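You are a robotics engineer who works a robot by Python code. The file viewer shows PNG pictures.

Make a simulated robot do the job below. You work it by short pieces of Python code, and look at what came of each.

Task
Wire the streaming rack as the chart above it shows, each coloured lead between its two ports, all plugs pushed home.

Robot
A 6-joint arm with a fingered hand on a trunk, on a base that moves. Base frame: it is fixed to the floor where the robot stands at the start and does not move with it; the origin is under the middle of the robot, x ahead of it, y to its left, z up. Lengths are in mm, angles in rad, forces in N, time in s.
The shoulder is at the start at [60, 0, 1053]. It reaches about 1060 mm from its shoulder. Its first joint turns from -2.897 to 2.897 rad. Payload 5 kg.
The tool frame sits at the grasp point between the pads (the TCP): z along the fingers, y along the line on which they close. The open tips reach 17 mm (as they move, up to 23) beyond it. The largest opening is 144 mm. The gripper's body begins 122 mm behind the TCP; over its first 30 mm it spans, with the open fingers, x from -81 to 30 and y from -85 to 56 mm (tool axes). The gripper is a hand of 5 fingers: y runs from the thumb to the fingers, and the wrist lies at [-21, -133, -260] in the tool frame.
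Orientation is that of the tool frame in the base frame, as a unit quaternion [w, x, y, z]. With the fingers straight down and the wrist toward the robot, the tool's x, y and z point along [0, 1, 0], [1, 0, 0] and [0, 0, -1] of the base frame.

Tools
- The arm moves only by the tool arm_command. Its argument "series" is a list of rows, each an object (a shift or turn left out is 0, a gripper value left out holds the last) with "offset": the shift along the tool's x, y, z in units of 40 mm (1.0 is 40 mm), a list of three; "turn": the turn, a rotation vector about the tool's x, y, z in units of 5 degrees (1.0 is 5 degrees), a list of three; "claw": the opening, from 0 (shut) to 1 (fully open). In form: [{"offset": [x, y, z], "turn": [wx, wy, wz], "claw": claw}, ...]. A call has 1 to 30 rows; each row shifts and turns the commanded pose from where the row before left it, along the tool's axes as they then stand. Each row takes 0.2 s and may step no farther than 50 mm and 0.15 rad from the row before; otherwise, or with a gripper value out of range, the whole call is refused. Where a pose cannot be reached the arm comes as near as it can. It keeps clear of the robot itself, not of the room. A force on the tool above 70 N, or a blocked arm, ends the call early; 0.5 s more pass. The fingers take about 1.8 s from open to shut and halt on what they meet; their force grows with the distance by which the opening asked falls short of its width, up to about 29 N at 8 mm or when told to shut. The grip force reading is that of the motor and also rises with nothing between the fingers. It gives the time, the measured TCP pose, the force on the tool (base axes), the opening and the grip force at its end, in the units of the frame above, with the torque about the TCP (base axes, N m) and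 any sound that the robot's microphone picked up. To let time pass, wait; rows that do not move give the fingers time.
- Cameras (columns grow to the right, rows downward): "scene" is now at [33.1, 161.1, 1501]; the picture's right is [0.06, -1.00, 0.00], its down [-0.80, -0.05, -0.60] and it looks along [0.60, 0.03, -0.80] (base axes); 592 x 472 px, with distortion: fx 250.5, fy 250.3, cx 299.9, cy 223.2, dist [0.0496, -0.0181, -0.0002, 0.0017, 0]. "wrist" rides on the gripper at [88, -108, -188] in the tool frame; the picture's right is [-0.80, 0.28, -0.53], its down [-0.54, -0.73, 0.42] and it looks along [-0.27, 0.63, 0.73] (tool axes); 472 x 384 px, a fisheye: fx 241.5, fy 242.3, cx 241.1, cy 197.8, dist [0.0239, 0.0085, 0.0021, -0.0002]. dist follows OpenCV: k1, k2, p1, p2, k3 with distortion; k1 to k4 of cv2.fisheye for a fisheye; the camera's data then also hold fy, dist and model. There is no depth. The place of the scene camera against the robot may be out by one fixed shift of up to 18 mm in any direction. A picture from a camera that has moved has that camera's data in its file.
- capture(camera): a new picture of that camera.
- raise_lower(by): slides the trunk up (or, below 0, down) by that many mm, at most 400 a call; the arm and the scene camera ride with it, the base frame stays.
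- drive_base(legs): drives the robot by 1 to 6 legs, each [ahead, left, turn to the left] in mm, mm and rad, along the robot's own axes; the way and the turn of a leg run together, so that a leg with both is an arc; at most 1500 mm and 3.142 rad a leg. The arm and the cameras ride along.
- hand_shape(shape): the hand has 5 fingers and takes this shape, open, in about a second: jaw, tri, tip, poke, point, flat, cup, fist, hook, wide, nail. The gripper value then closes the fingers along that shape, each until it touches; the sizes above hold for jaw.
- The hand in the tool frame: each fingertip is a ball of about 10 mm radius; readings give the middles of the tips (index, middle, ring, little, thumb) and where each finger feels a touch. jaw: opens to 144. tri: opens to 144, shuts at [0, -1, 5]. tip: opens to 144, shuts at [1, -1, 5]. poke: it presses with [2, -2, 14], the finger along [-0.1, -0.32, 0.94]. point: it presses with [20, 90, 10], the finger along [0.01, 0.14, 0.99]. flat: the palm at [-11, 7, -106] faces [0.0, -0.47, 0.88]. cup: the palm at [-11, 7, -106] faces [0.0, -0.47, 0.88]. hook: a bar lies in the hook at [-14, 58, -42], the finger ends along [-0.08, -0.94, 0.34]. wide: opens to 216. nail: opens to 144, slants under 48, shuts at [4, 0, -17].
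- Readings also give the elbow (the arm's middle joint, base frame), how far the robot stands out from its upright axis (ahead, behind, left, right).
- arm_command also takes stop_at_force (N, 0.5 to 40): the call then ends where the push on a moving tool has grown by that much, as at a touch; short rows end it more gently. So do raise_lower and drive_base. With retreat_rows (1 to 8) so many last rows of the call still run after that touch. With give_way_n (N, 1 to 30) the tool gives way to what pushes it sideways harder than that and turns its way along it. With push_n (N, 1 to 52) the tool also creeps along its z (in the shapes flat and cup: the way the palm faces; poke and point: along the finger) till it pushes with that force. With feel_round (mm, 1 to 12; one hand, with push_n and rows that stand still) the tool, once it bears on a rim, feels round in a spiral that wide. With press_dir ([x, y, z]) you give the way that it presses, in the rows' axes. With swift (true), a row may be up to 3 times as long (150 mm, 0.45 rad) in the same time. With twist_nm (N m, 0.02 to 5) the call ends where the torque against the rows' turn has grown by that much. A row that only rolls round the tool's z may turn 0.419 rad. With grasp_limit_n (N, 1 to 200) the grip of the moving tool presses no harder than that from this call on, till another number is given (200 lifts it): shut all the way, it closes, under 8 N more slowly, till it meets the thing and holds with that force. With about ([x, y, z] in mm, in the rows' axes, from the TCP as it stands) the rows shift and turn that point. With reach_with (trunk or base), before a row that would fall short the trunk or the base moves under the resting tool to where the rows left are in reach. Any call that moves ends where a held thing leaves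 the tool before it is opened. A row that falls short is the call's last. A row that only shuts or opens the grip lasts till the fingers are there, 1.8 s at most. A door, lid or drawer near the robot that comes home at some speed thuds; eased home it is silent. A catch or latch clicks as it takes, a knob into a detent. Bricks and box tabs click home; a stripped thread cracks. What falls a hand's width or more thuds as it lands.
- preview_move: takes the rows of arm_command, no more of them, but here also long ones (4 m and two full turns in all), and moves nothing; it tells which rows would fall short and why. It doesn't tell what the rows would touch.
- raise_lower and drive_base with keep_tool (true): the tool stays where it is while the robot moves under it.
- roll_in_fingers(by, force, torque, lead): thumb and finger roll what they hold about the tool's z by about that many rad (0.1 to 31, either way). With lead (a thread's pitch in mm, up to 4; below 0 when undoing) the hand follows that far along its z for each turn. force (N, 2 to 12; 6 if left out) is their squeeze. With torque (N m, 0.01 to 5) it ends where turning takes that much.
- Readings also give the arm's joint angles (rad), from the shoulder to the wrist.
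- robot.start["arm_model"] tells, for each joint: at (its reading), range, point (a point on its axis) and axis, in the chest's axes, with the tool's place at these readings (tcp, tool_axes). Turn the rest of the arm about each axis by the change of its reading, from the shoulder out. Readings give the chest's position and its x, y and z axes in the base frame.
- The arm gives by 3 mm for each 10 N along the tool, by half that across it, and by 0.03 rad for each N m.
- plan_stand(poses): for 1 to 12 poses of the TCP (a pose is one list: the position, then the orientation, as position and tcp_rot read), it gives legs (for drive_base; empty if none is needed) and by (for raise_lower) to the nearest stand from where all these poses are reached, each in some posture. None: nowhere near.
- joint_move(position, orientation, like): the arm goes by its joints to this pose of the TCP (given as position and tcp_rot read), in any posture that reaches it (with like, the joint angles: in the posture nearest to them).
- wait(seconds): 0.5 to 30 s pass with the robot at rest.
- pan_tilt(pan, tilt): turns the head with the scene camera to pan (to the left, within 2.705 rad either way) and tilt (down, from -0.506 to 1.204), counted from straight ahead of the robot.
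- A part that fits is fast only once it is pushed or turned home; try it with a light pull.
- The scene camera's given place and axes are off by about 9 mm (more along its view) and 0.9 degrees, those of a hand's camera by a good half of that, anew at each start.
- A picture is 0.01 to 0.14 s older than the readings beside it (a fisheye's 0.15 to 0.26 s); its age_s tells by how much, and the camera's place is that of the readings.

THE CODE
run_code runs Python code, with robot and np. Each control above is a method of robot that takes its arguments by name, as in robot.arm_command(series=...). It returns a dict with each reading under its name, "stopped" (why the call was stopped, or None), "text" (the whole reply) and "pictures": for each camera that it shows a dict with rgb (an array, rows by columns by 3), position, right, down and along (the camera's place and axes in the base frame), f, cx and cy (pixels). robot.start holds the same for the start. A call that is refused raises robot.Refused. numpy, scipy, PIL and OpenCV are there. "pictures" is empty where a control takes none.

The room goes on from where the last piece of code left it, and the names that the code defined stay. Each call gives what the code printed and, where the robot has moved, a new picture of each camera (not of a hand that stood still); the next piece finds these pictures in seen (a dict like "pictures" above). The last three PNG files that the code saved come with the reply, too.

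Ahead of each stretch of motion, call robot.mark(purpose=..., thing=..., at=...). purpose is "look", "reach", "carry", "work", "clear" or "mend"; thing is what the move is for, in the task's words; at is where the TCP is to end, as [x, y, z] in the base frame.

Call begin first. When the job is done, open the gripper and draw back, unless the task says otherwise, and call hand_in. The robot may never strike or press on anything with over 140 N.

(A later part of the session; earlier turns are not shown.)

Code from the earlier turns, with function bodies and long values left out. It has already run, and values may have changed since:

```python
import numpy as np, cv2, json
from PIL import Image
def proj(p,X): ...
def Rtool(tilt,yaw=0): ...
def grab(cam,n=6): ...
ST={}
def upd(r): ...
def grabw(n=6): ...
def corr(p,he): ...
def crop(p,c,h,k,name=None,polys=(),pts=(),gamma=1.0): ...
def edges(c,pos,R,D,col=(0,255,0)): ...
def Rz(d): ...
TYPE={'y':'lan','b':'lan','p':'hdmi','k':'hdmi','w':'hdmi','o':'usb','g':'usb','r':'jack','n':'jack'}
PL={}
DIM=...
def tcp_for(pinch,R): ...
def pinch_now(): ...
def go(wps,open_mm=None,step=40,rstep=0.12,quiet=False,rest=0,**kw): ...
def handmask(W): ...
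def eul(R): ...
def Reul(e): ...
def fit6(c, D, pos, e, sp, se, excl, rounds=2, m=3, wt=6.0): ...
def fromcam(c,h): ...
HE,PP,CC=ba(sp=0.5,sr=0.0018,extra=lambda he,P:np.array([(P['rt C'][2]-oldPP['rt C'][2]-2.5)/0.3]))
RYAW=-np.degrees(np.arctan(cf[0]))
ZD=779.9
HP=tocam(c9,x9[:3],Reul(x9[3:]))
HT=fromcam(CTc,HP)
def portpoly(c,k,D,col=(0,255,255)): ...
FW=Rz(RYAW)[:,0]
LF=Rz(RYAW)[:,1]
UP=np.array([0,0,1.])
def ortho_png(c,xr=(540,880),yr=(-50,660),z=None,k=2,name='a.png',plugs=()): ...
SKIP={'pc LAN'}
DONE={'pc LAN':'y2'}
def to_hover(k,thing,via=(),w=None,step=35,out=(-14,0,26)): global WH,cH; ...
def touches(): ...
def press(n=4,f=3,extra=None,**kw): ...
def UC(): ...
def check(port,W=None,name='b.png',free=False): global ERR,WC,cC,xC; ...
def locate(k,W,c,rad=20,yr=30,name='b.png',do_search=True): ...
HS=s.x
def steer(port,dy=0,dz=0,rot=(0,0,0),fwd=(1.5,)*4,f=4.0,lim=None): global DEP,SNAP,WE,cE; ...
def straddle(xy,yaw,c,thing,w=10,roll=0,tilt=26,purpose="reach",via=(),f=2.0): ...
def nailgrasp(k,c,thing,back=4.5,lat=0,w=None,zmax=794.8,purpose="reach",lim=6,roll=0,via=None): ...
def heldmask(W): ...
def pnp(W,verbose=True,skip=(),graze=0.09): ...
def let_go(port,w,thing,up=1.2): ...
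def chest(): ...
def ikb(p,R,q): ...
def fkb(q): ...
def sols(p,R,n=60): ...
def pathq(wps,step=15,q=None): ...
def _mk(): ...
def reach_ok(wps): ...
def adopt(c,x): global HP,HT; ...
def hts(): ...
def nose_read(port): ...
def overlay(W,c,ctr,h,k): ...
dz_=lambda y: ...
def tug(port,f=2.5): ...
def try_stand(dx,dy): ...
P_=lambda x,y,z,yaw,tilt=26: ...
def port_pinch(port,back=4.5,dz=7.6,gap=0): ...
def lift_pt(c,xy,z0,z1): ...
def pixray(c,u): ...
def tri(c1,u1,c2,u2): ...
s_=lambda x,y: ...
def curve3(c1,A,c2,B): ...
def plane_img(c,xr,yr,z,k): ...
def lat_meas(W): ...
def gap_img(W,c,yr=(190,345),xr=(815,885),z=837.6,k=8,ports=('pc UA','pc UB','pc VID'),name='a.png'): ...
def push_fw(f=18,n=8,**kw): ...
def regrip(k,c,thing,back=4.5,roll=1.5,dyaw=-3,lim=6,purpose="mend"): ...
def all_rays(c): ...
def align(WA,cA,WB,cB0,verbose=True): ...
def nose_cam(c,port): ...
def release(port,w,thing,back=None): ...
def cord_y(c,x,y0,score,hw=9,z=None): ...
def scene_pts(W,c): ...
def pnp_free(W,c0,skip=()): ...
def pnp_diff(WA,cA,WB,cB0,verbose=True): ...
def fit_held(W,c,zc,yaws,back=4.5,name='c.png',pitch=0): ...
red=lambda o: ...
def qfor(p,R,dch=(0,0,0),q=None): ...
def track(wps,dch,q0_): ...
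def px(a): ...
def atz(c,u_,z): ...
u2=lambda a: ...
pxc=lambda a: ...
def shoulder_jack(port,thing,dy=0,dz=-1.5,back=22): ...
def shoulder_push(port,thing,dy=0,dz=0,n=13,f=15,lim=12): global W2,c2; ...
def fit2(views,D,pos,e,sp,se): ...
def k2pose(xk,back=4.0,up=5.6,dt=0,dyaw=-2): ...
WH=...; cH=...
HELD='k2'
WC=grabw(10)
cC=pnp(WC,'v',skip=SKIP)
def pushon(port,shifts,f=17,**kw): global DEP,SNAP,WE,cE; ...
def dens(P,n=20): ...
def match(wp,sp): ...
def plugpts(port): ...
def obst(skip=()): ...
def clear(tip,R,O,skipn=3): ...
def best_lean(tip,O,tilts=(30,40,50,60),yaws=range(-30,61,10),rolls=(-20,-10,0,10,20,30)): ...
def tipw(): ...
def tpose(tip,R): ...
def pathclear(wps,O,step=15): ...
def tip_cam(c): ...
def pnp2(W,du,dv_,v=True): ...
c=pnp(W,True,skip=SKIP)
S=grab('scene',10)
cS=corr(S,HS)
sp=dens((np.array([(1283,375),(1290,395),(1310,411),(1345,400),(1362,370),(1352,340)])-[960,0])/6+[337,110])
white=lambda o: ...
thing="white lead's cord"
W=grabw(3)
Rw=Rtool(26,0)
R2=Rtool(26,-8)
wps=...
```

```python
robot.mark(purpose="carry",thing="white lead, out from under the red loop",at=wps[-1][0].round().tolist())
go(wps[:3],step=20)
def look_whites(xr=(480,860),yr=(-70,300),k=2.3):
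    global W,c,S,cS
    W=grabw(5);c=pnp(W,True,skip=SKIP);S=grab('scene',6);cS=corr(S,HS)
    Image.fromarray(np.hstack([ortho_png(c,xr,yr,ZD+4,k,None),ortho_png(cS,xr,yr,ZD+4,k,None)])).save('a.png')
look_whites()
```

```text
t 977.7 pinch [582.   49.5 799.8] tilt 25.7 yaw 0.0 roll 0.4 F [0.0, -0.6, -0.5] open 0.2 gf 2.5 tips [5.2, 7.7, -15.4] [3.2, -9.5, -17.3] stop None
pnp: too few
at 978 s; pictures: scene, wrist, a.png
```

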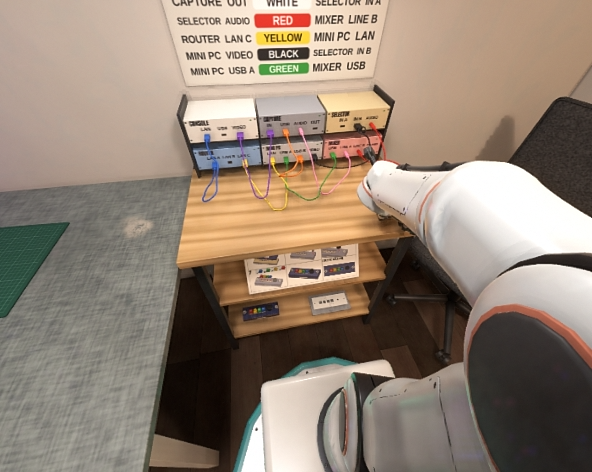

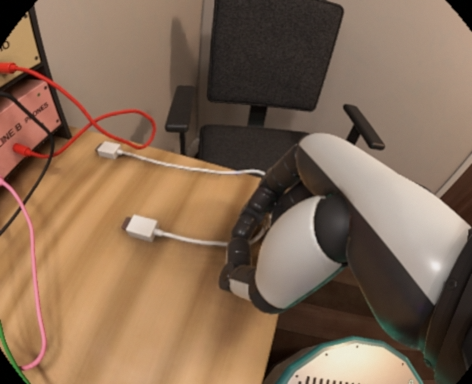

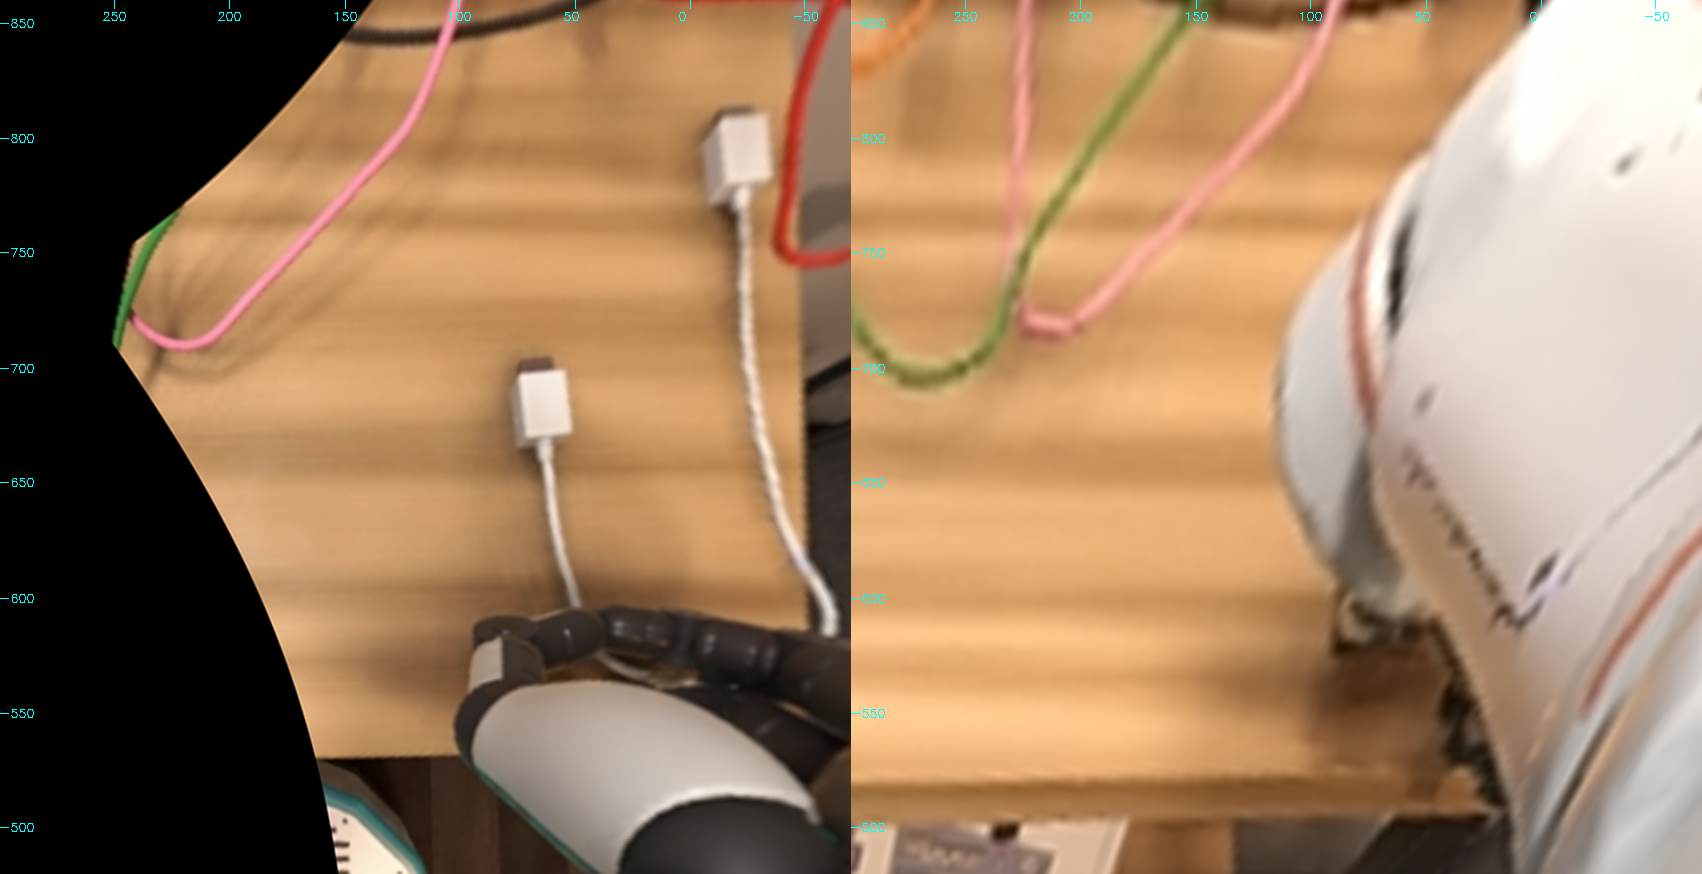

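```python
wps=[(tcp_for(np.array(p,float),R),R) for p,R in (([575,100,800],Rw),([562,150,799],Rw),([548,172,795],Rw))]
assert reach_ok(wps)
robot.mark(purpose="carry",thing="white lead's left end, to free desk",at=wps[-1][0].round().tolist())
go(wps,step=20)
look_whites()
```

```text
ik err 0.0 margins [2.64 1.12 0.08 1.63 1.82 0.87] end [-0.1  -0.35  0.    2.49 -1.23  1.05  2.14]
t 979.9 pinch [548.8 172.5 795.2] tilt 26.0 yaw -0.2 roll -0.3 F [0.1, -0.4, -0.3] open 0.2 gf 2.9 tips [5.2, 7.7, -15.4] [3.2, -9.5, -17.3] stop None
pnp n 4 shift px [0.87 0.22] d [-0.3 -0.1 -0.3] [-0.1 -2.3  0.2] rms 0.23
at 981 s; pictures: scene, wrist, a.png
```

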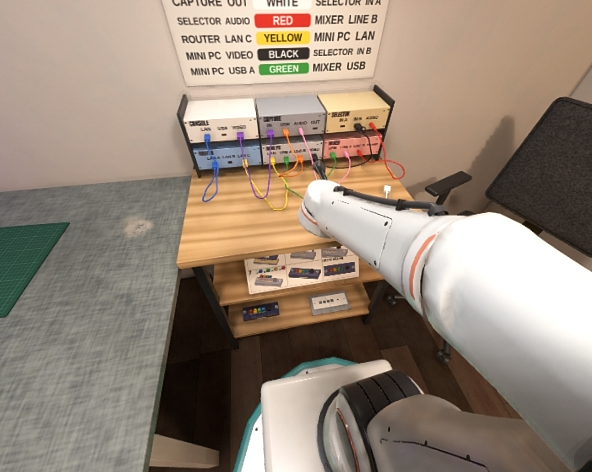

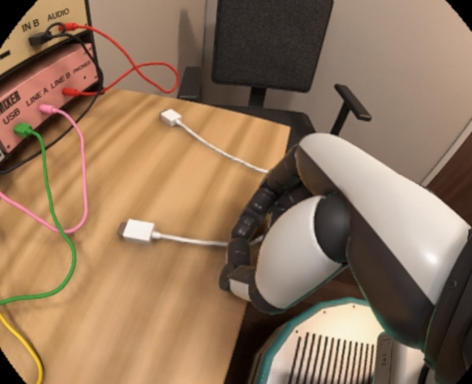

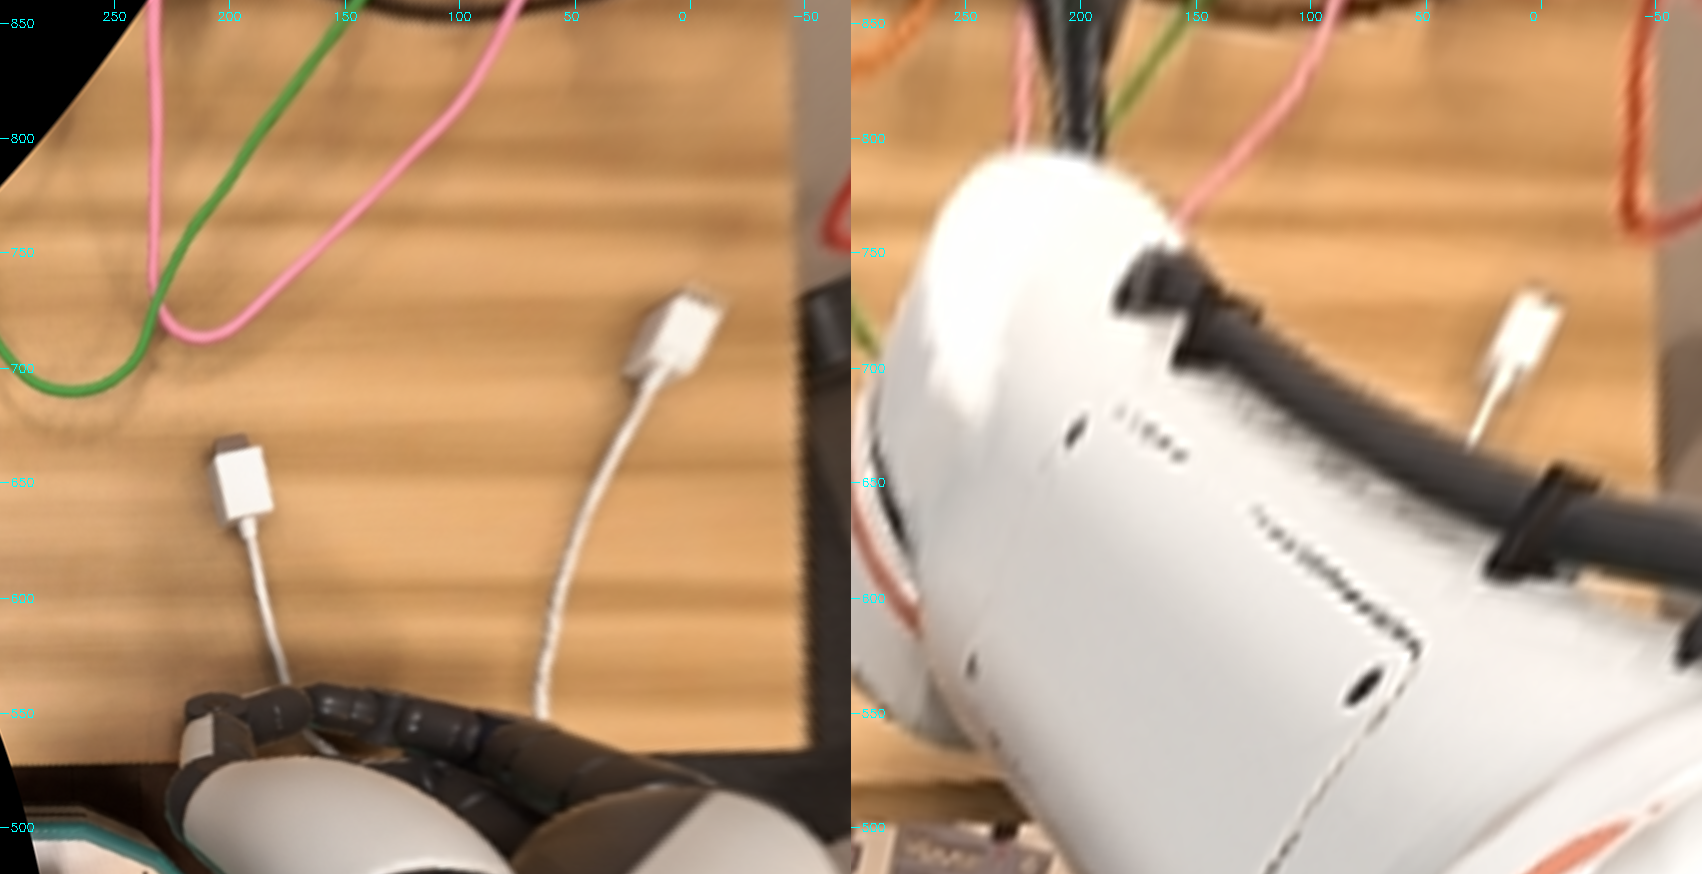

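```python
PL['w1']['pos']=np.array([648,195,ZD+5.15]);PL['w1']['yaw']=10.
PL['w2']['pos']=np.array([710,10,ZD+5.15]);PL['w2']['yaw']=-25.
locate('w1',W,c,do_search=False,name='b.png');locate('w2',W,c,do_search=False,name='c.png')
print(PL['w1'],PL['w2'])
```

```text
w1 [647.2 196.9 785.1  13.4] moved [-0.3 -1.1  0.  -3.6] rms 7.7
w2 [709.4  10.8 785.1 -23. ] moved [-0.6  0.8  0.   2. ] rms 9.1
{'pos': array([647.15583645, 196.89069749, 785.06718032]), 'yaw': np.float64(13.419983636148581)} {'pos': array([709.43579725,  10.7828976 , 785.05531017]), 'yaw': np.float64(-22.990331777748636)}
at 981 s; pictures: b.png, c.png
```

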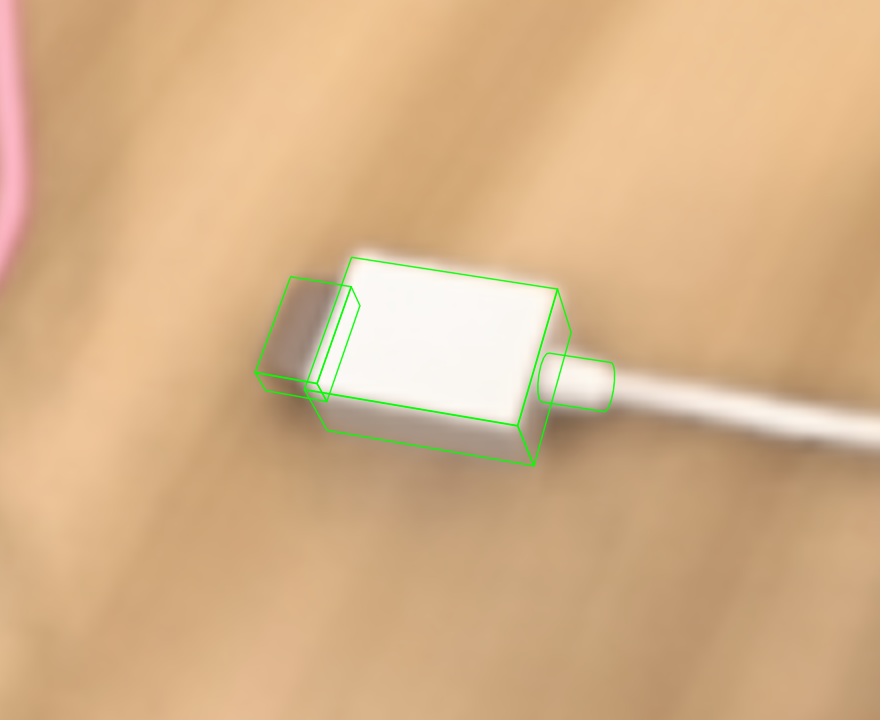

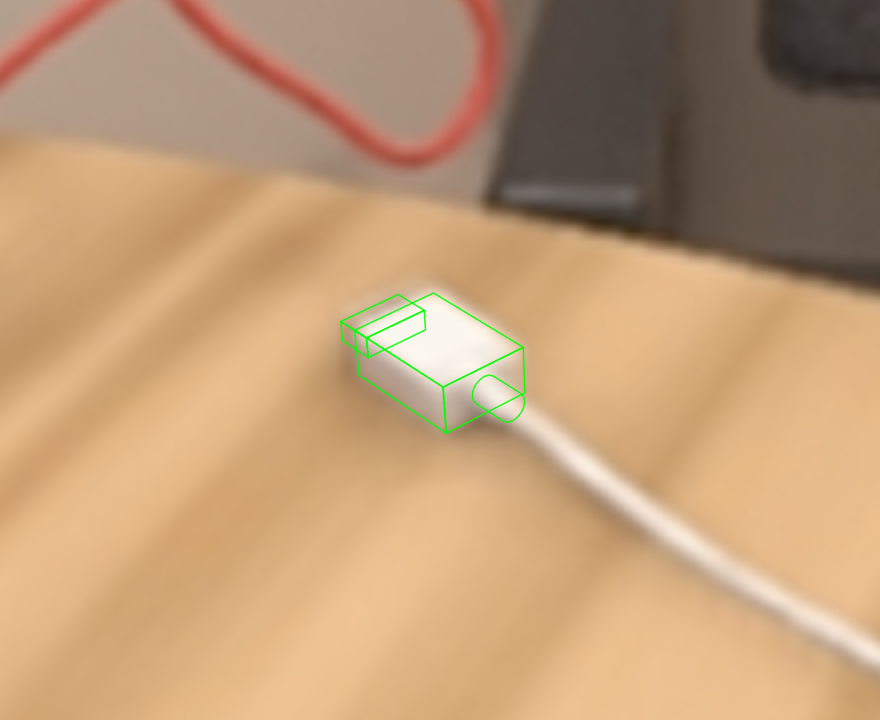

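```python
robot.mark(purpose="clear",thing="white lead's cord",at=(ST['p']+[0,0,25]).round().tolist())
r=upd(robot.arm_command(series=[{'claw':27/144,'offset':(ST['R'].T@[0,0,-1.5]/40).tolist()},{},{}],grasp_limit_n=8))
thing="white lead's plug for sel A"
Rv=Rtool(26,-12)
to_hover('w2',thing,via=[(tcp_for(np.array([600,110,835.]),Rv),Rv)],out=(2,0,28),step=32)
locate('w2',WH,cH,12,15)
Image.fromarray(ortho_png(cH,(520,860),(-70,260),ZD+4,2.3,None)).save('a.png')
```

```text
ik err 0.0 margins [2.69 1.11 0.12 1.64 1.66 0.9 ] end [ 0.17  0.2   0.    1.86 -1.22  1.21  2.09]
t 985.6 pinch [688.   20.4 818.8] tilt 26.3 yaw -23.2 roll -0.1 F [0.6, -0.8, 0.3] open 27.4 gf 0.1 tips [2.7, 23.4, -16.3] [2.9, -25.2, -17.4] stop None
    mean force: [-0.07, -0.16, -0.11]
pnp n 3 shift px [ 1.12 -0.98] d [-2.8  0.9  0.8] [ 0.4 -0.6 -4. ] rms 0.14
search w2 score 0.55 [709.4   9.8 -30. ]
w2 [709.2  11.4 785.1 -24.1] moved [-0.3  1.7  0.  -1.1] rms 4.0
at 986 s; pictures: scene, wrist, b.png, a.png
```

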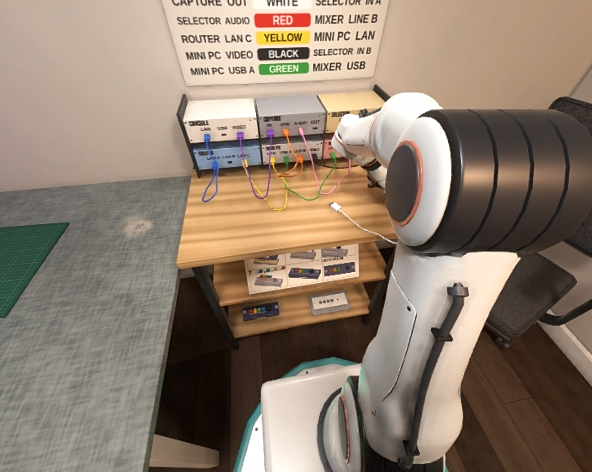

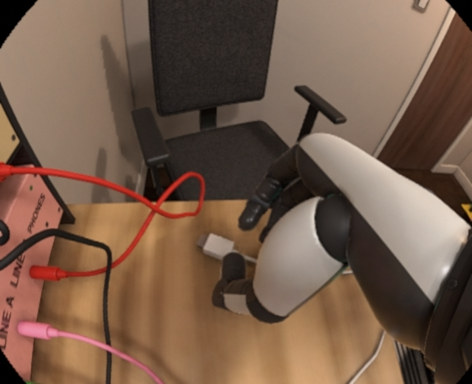

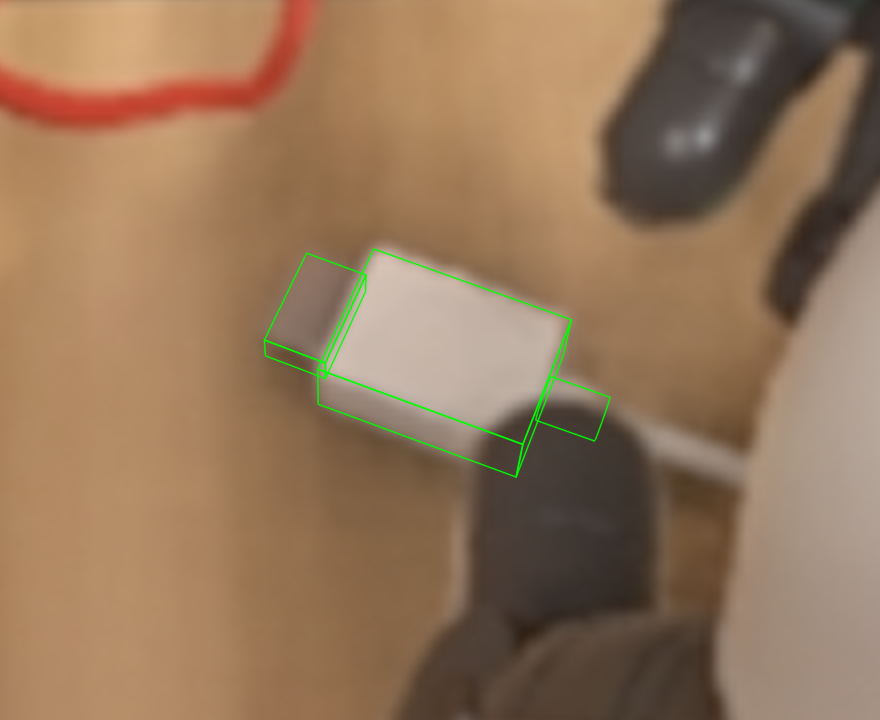

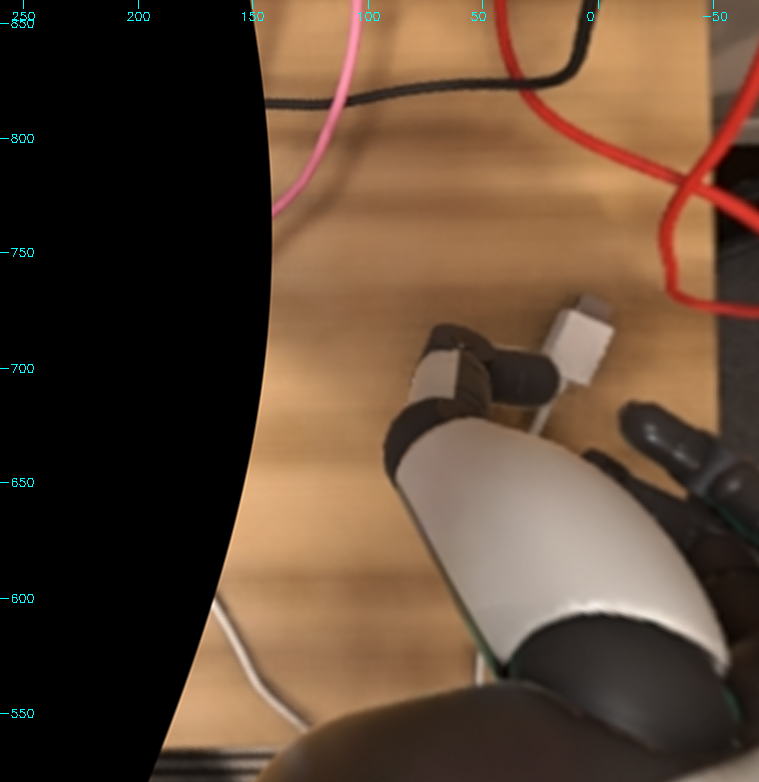

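```python
ok=nailgrasp('w2',cH,thing,back=4.5,w=27,roll=-1.3,lim=8)
print(ok,hts())
```

```text
ik err 0.0 margins [2.69 1.76 0.75 1.6  1.65 0.86] end [ 0.17  0.29  0.    1.81 -1.26  1.21  2.15]
t 988.2 pinch [701.8  13.2 793.7] tilt 25.8 yaw -24.1 roll 1.4 F [0.3, -0.3, 0.3] open 27.9 gf 0.0 tips [2.7, 23.4, -16.3] [2.9, -25.2, -17.4] stop stopped in row 9: the force on the tool changed by as much as was asked; the commanded pose now lies on the row's line, as far along as the tool got
    touch: [-, -, -, -, [-3.8, -27.6, -6.4]]
    stopped in row 9: the force on the tool changed by as much as was asked; the commanded pose now lies on the row's line, as far along as the tool got
aim [705.1  13.3 791.5]
   thumb [711.5  38.4 780.2]
t 990.7 pinch [701.5  14.4 791.5] tilt 25.8 yaw -24.1 roll 1.4 F [1.4, 0.7, 3.5] open 14.6 gf 8.0 tips [3.7, 15.5, -16.9] [3.5, -19.8, -18.7] stop None
    mean force: [0.69, 1.28, 3.44]
    torque: [0.09, 0.0, -0.01]
    touch: [[4.1, 9.0, -16.0], -, -, -, [1.2, -14.9, -14.9]]
   index [699.1   5.3 791. ]
   thumb [706.9  27.9 788.2]
pnp n 3 shift px [ 1.32 -0.39] d [-1.6  0.3  0.2] [ 0.6 -0.8 -1.2] rms 0.19
held [708.9  12.3 785.1 -21.6  -0.   -0.1] rms 4.7 in tool [ 5.1 -1.1 -8.3] yaw vs hand 2.4
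True [np.float64(16.2), np.float64(13.9)]
at 991 s; pictures: scene, wrist, c.png
```

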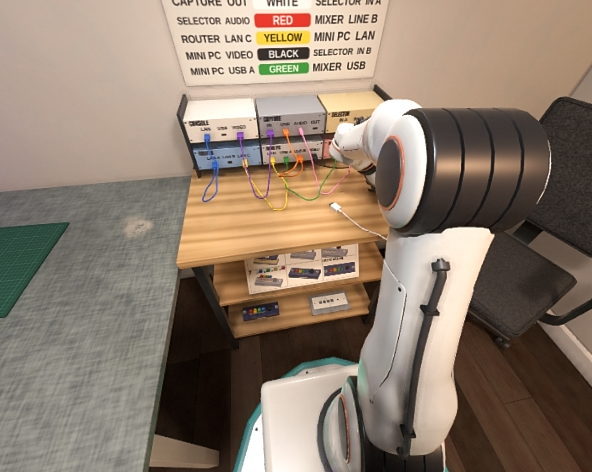

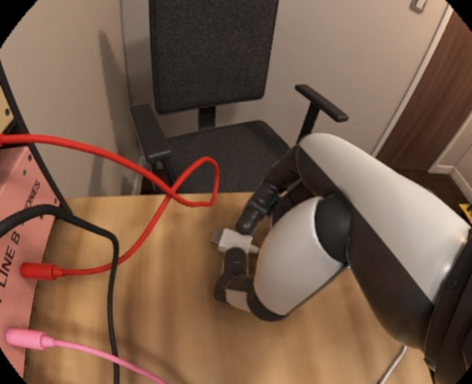

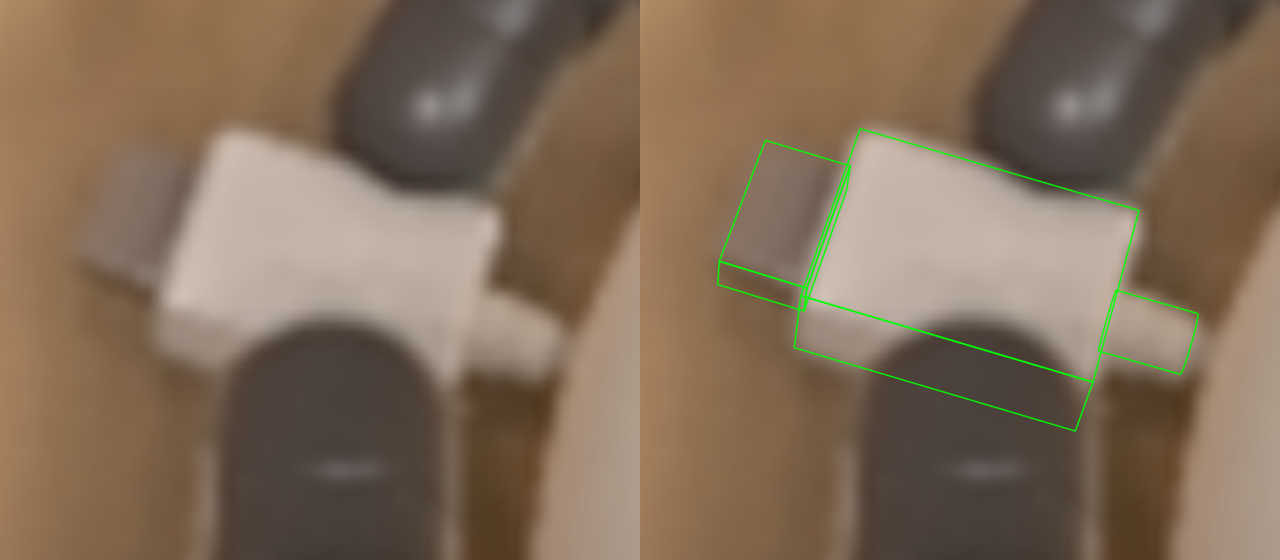

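```python
def plug_pose(port,gap,rot=(0,0,0),dy=0,dz=0):
    D=DIM[TYPE[HELD[0]]];Rp=Rz(RYAW)@Reul(rot);R=Rp@HT[1].T
    N=PP[port]-FW*gap+LF*dy+UP*dz;return N-R@(HT[0]+HT[1][:,0]*(D['L']/2+D['l'])),R
pA,RA=plug_pose('sel A',16,(0,-1,-1.4),0,3)
R0_=ST['R'].copy();p0=pinch_now();Rm=Rtool(26,-12)
wps=[(tcp_for(p0+[-8,4,8],R0_),R0_),(tcp_for(p0+[-22,22,28],R0_),R0_),(tcp_for(np.array([700,95,890.]),Rm),Rm),(pA-FW*55+UP*2,RA),(pA,RA)]
assert reach_ok(wps)
robot.mark(purpose="carry",thing="white lead's plug to sel A",at=pA.round().tolist())
go(wps,step=25,rest=3);print(hts())
check('sel A');print(nose_read('sel A'))
S=grab('scene',6);cS=corr(S,HS);Image.fromarray(crop(S,(335,175),(75,60),7)).save('a.png')
```

```text
ik err 0.0 margins [2.71 1.55 0.7  1.6  1.52 0.88] end [-0.    0.35  0.    1.36 -1.17  1.35  1.59]
t 994.3 pinch [829.1 132.4 936.5] tilt 25.5 yaw -1.5 roll 3.0 F [-0.5, 0.4, 0.0] open 13.1 gf 3.3 tips [4.6, 16.0, -14.7] [2.9, -21.0, -17.8] stop None
    mean force: [-0.2, -0.14, 0.14]
    touch: [[4.2, 8.6, -15.1], -, -, -, [3.1, -10.6, -15.8]]
[np.float64(15.4), np.float64(15.6)]
pnp n 7 shift px [0.9 0.5] d [-1.   0.1  1.2] [ 0.7 -1.7 -0.6] rms 0.23
nose rigid [-14.7  -0.1   1.1] [-0.2 -0.6 -1.6]  refit [-14.1   0.7   1.3] [-0.2 -0.4 -2.8] rms 6.5
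[-17.05917941  -0.68849552   0.72997149]
at 995 s; pictures: scene, wrist, b.png, a.png
```

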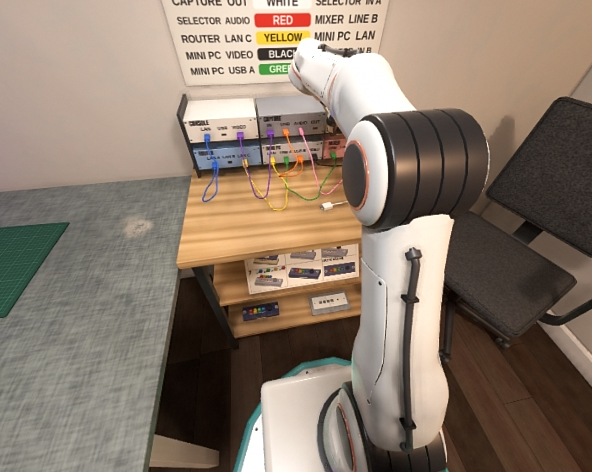

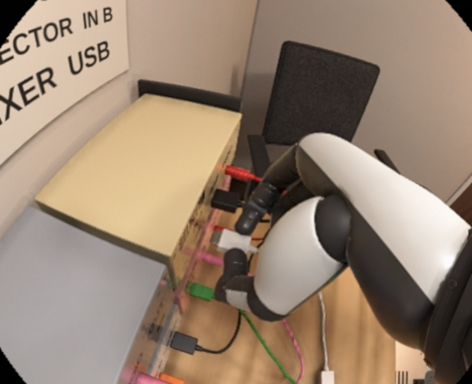

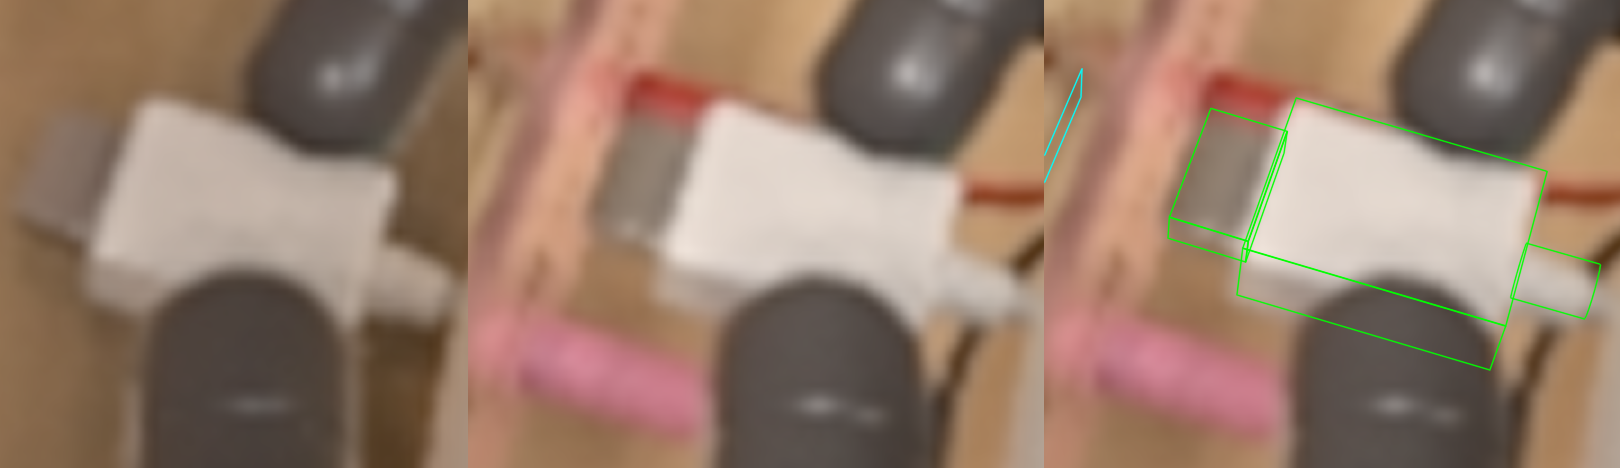

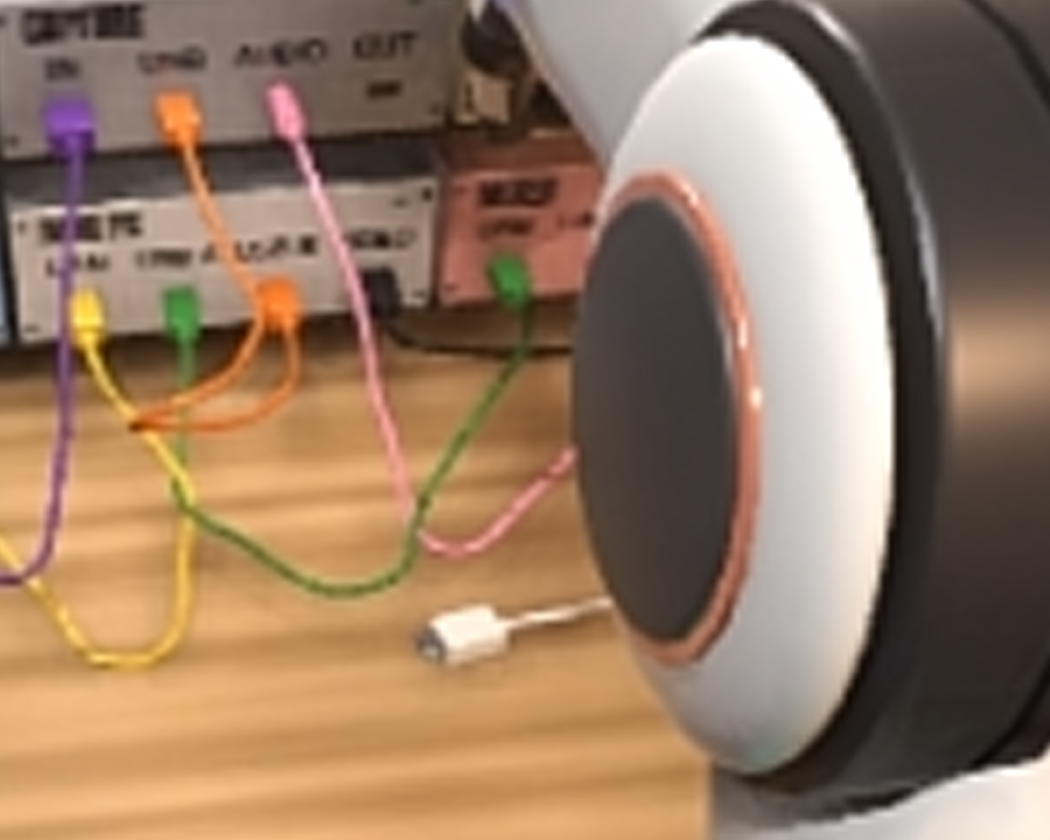

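```python
robot.mark(purpose="work",thing="white lead's plug into sel A",at=(ST['p']+FW*24).round().tolist())
WA1,cA1=WC,cC
steer('sel A',dy=-0.1,dz=-0.4,fwd=(2,3,3,2,0.6,.01,.01,.01),f=3.5)
check('sel A');print(nose_read('sel A'),hts())
cB=align(WA1,cA1,WC,corr(WC,HE));print('align',nose_cam(cB,'sel A').round(1))
```

```text
t 996.5 pinch [840.4 133.2 936.6] tilt 25.5 yaw -1.6 roll 2.9 F [-0.5, -0.1, 1.1] open 13.0 gf 3.1 tips [4.6, 16.0, -14.7] [3.0, -21.2, -16.8] stop None
    mean force: [-0.77, 0.15, 0.1]
    torque: [-0.01, -0.02, -0.01]
    touch: [[4.5, 7.6, -15.2], -, -, -, [3.1, -11.0, -16.1]]
nose [-4.4 -0.3  1.2] snap False
pnp n 7 shift px [1.2  0.71] d [-1.  -0.2 -0.2] [ 2.  -1.5  0.1] rms 0.42
nose rigid [-4.5 -0.3  1.3] [-0.2 -0.6 -1.8]  refit [-4.5  1.   1.6] [ 0.5 -0.3 -3.1] rms 6.8
[-5.74338973 -0.16229035  0.83210678] [np.float64(15.6), np.float64(15.8)]
align n [1200, 1000, 600] d [0.51 0.54 2.18] [ 2.1 -3.5 -0.9] med res 0.31
align [-4.9  0.7  3. ]
at 997 s; pictures: scene, wrist, b.png
```

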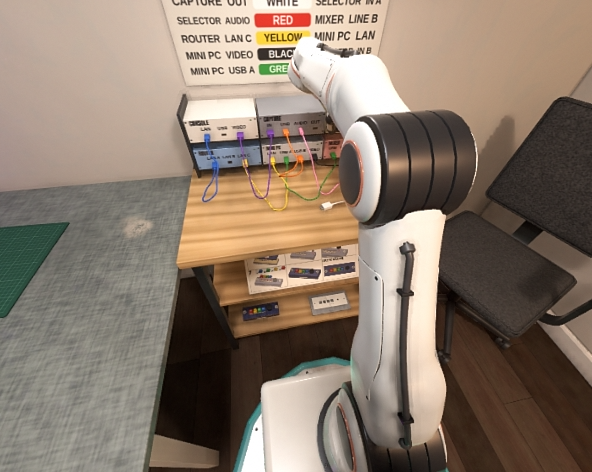

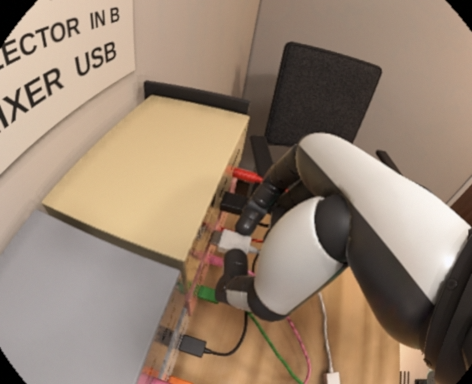

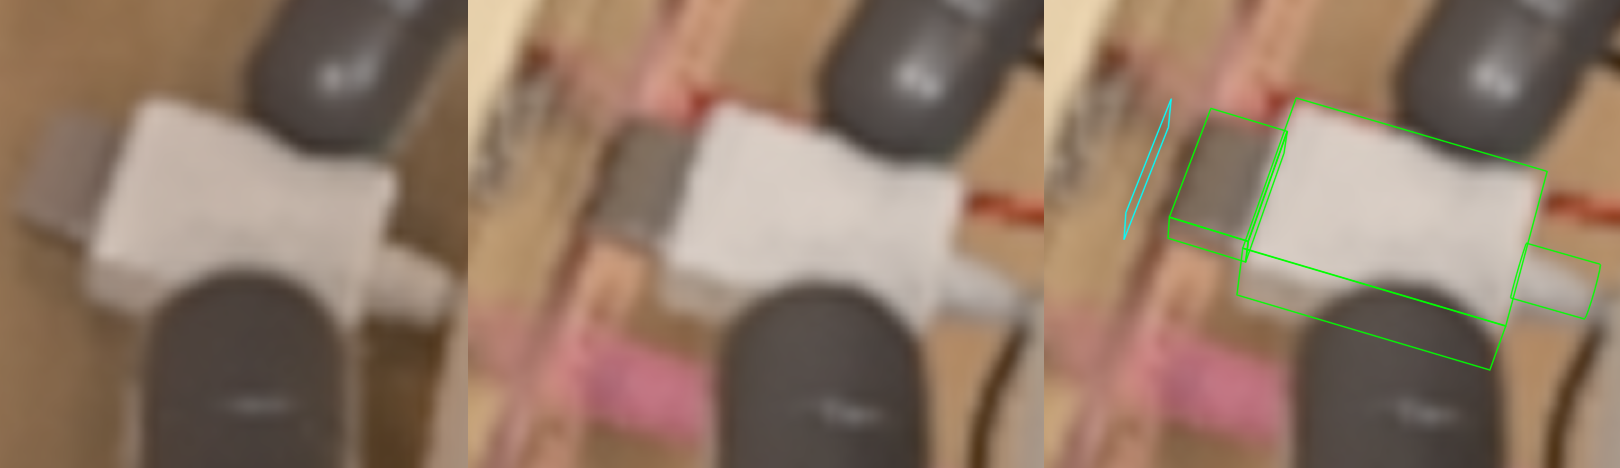

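```python
steer('sel A',dy=-0.5,dz=-0.9,fwd=(0.5,1,1)+(1.3,)*6,f=3.8)
print(nose_read('sel A'),hts())
```

```text
t 998.2 pinch [843.1 131.6 937.1] tilt 25.5 yaw -1.6 roll 2.9 F [-1.1, 0.6, 1.6] open 13.2 gf 7.5 tips [4.6, 16.0, -14.7] [3.2, -20.1, -18.5] stop stopped in row 6: the force on the tool changed by as much as was asked; the commanded pose now lies on the row's line, as far along as the tool got
    torque: [-0.06, -0.02, -0.06]
    touch: [[4.2, 10.1, -14.8], -, -, -, [3.1, -10.9, -17.6]]
    stopped in row 6: the force on the tool changed by as much as was asked; the commanded pose now lies on the row's line, as far along as the tool got
nose [-2.1 -0.9  1.8] snap False
[-3.07562412 -1.81547717  1.33210678] [np.float64(15.1), np.float64(17.2)]
at 998 s; pictures: scene, wrist, b.png
```

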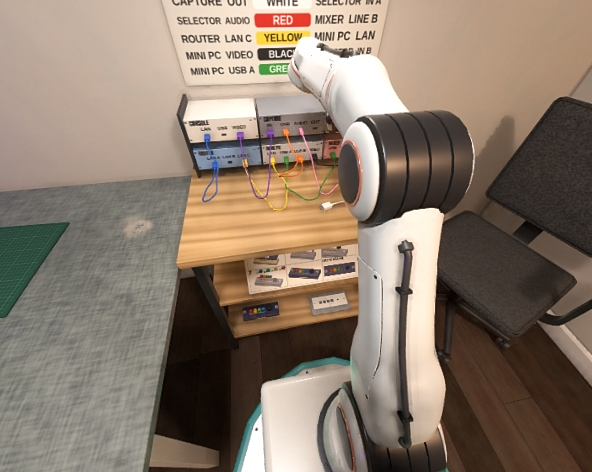

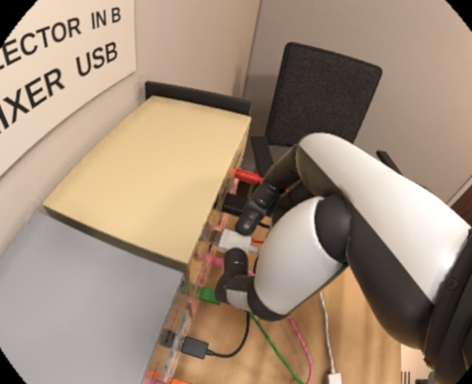

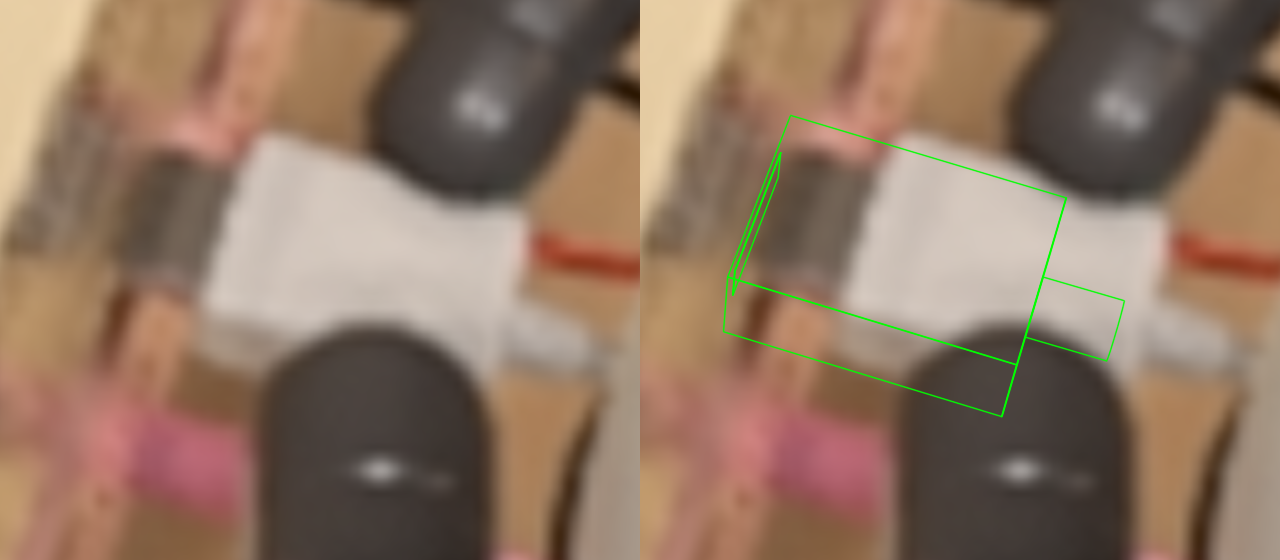

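```python
steer('sel A',dy=0.7,dz=-1.3,rot=(0,-2.2,-0.8),fwd=(-0.3,0.01,0.6,1,1,1,1,0.8,.01,.01),f=6)
print(nose_read('sel A'),hts())
```

```text
t 1000.5 pinch [846.4 131.7 938. ] tilt 23.3 yaw -1.0 roll 3.9 F [-3.8, -0.7, 1.6] open 13.3 gf 7.6 tips [4.6, 16.0, -14.7] [1.4, -20.0, -18.3] stop None
    mean force: [-3.09, -0.25, 1.8]
    torque: [-0.08, -0.03, -0.03]
    touch: [[3.0, 9.1, -15.6], -, -, -, [1.7, -10.9, -16.8]]
nose [ 1.5  0.3 -0.1] snap False
[-0.13438537 -1.65290946  1.1772639 ] [np.float64(15.3), np.float64(15.8)]
at 1000 s; pictures: scene, wrist, b.png
```

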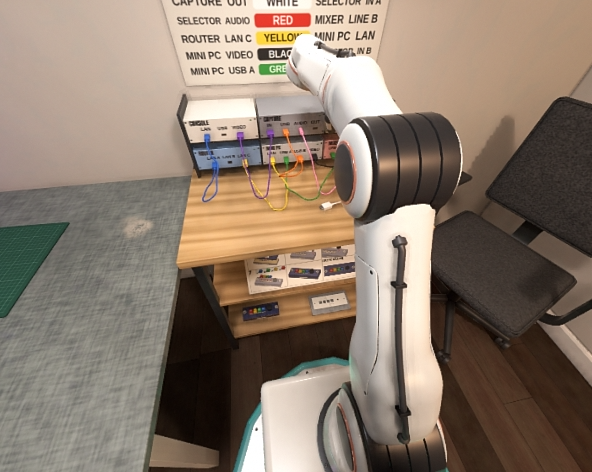

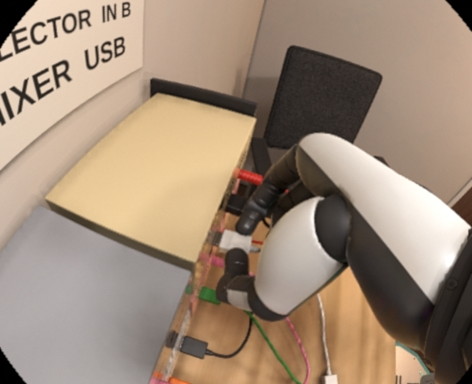

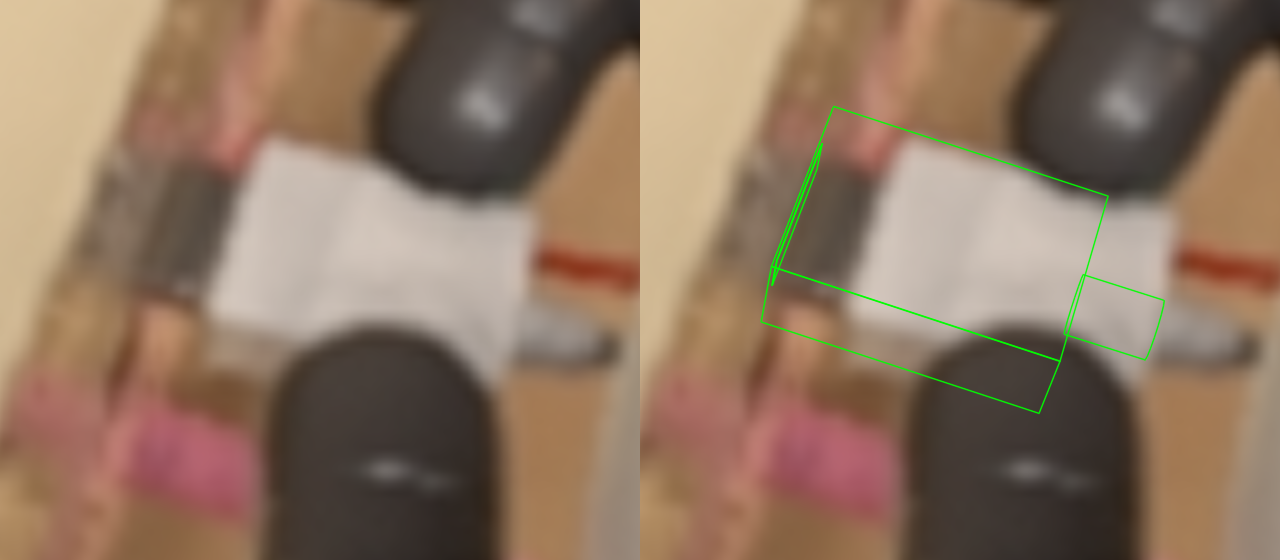

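```python
W=grabw(10);c=pnp(W,'v',skip=SKIP|{'sel A'});D=DIM['hdmi']
print('pnp',nose_cam(c,'sel A').round(1),'raw',nose_cam(corr(W,HE),'sel A').round(1),'prev raw',nose_cam(corr(WC,HE),'sel A').round(1),'prev pnp',nose_cam(cC,'sel A').round(1))
cB=align(WC,cC,W,corr(W,HE));print('align',nose_cam(cB,'sel A').round(1))
pp,Rp=fromcam(c,HP)
for p0 in (-2,-6):
    x,e,_=fit6(c,{**D,'l':8},pp,[1.5,p0,-2.5],[3,3,.1],[5,12,2],handmask(W),rounds=3);print(x.round(1),round(e,1),'rigid',pp.round(1),eul(Rp).round(1))
u=proj(c,PP['sel A'])
E=sum([edges(c,PP[p]-FW*DIM[TYPE[DONE[p][0]]]['L']/2,Rz(RYAW),{**DIM[TYPE[DONE[p][0]]],'l':.01}) for p in ('sel B','mx A','mx USB')],[])
Image.fromarray(np.hstack([crop(W,u+[10,10],(32,56),9,gamma=.8),crop(W,u+[10,10],(32,56),9,gamma=.8,polys=E+portpoly(c,'sel A',D))])).save('a.png')
```

```text
pc VID [0.04 0.57] rms 8.1
   mx USB [-0.1   1.02] rms 3.7
   sel AUD [0.19 0.65] rms 6.9
[('s sel TL', [2.6, 0.6], np.float64(0.11)), ('led cap', [0.9, 0.7], np.float64(0.12)), ('pc VID', [0.0, 0.6], None), ('mx USB', [-0.1, 1.0], None), ('sel AUD', [0.2, 0.6], None)]
pnp n 4 shift px [0.19 0.65] d [-0.4 -0.3 -0.1] [ 1.6  0.6 -0.5] rms 0.24
pnp [ 1.5  0.4 -0.1] raw [ 1.1  0.8 -0.5] prev raw [-6.  -0.2  0.9] prev pnp [-4.5 -0.3  1.3]
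align n [1200, 1000, 600] d [ 0.16 -0.21  1.35] [-0.6 -1.3  0.1] med res 0.33
align [1.5 0.5 1. ]
[852.6 134.  929.3   1.7  -9.4  -5.3] 6.6 rigid [853.4 134.  929.3] [ 1.2 -2.7 -2.6]
[852.6 134.  929.3   1.8  -9.3  -5.2] 6.6 rigid [853.4 134.  929.3] [ 1.2 -2.7 -2.6]
at 1000 s; pictures: a.png
```

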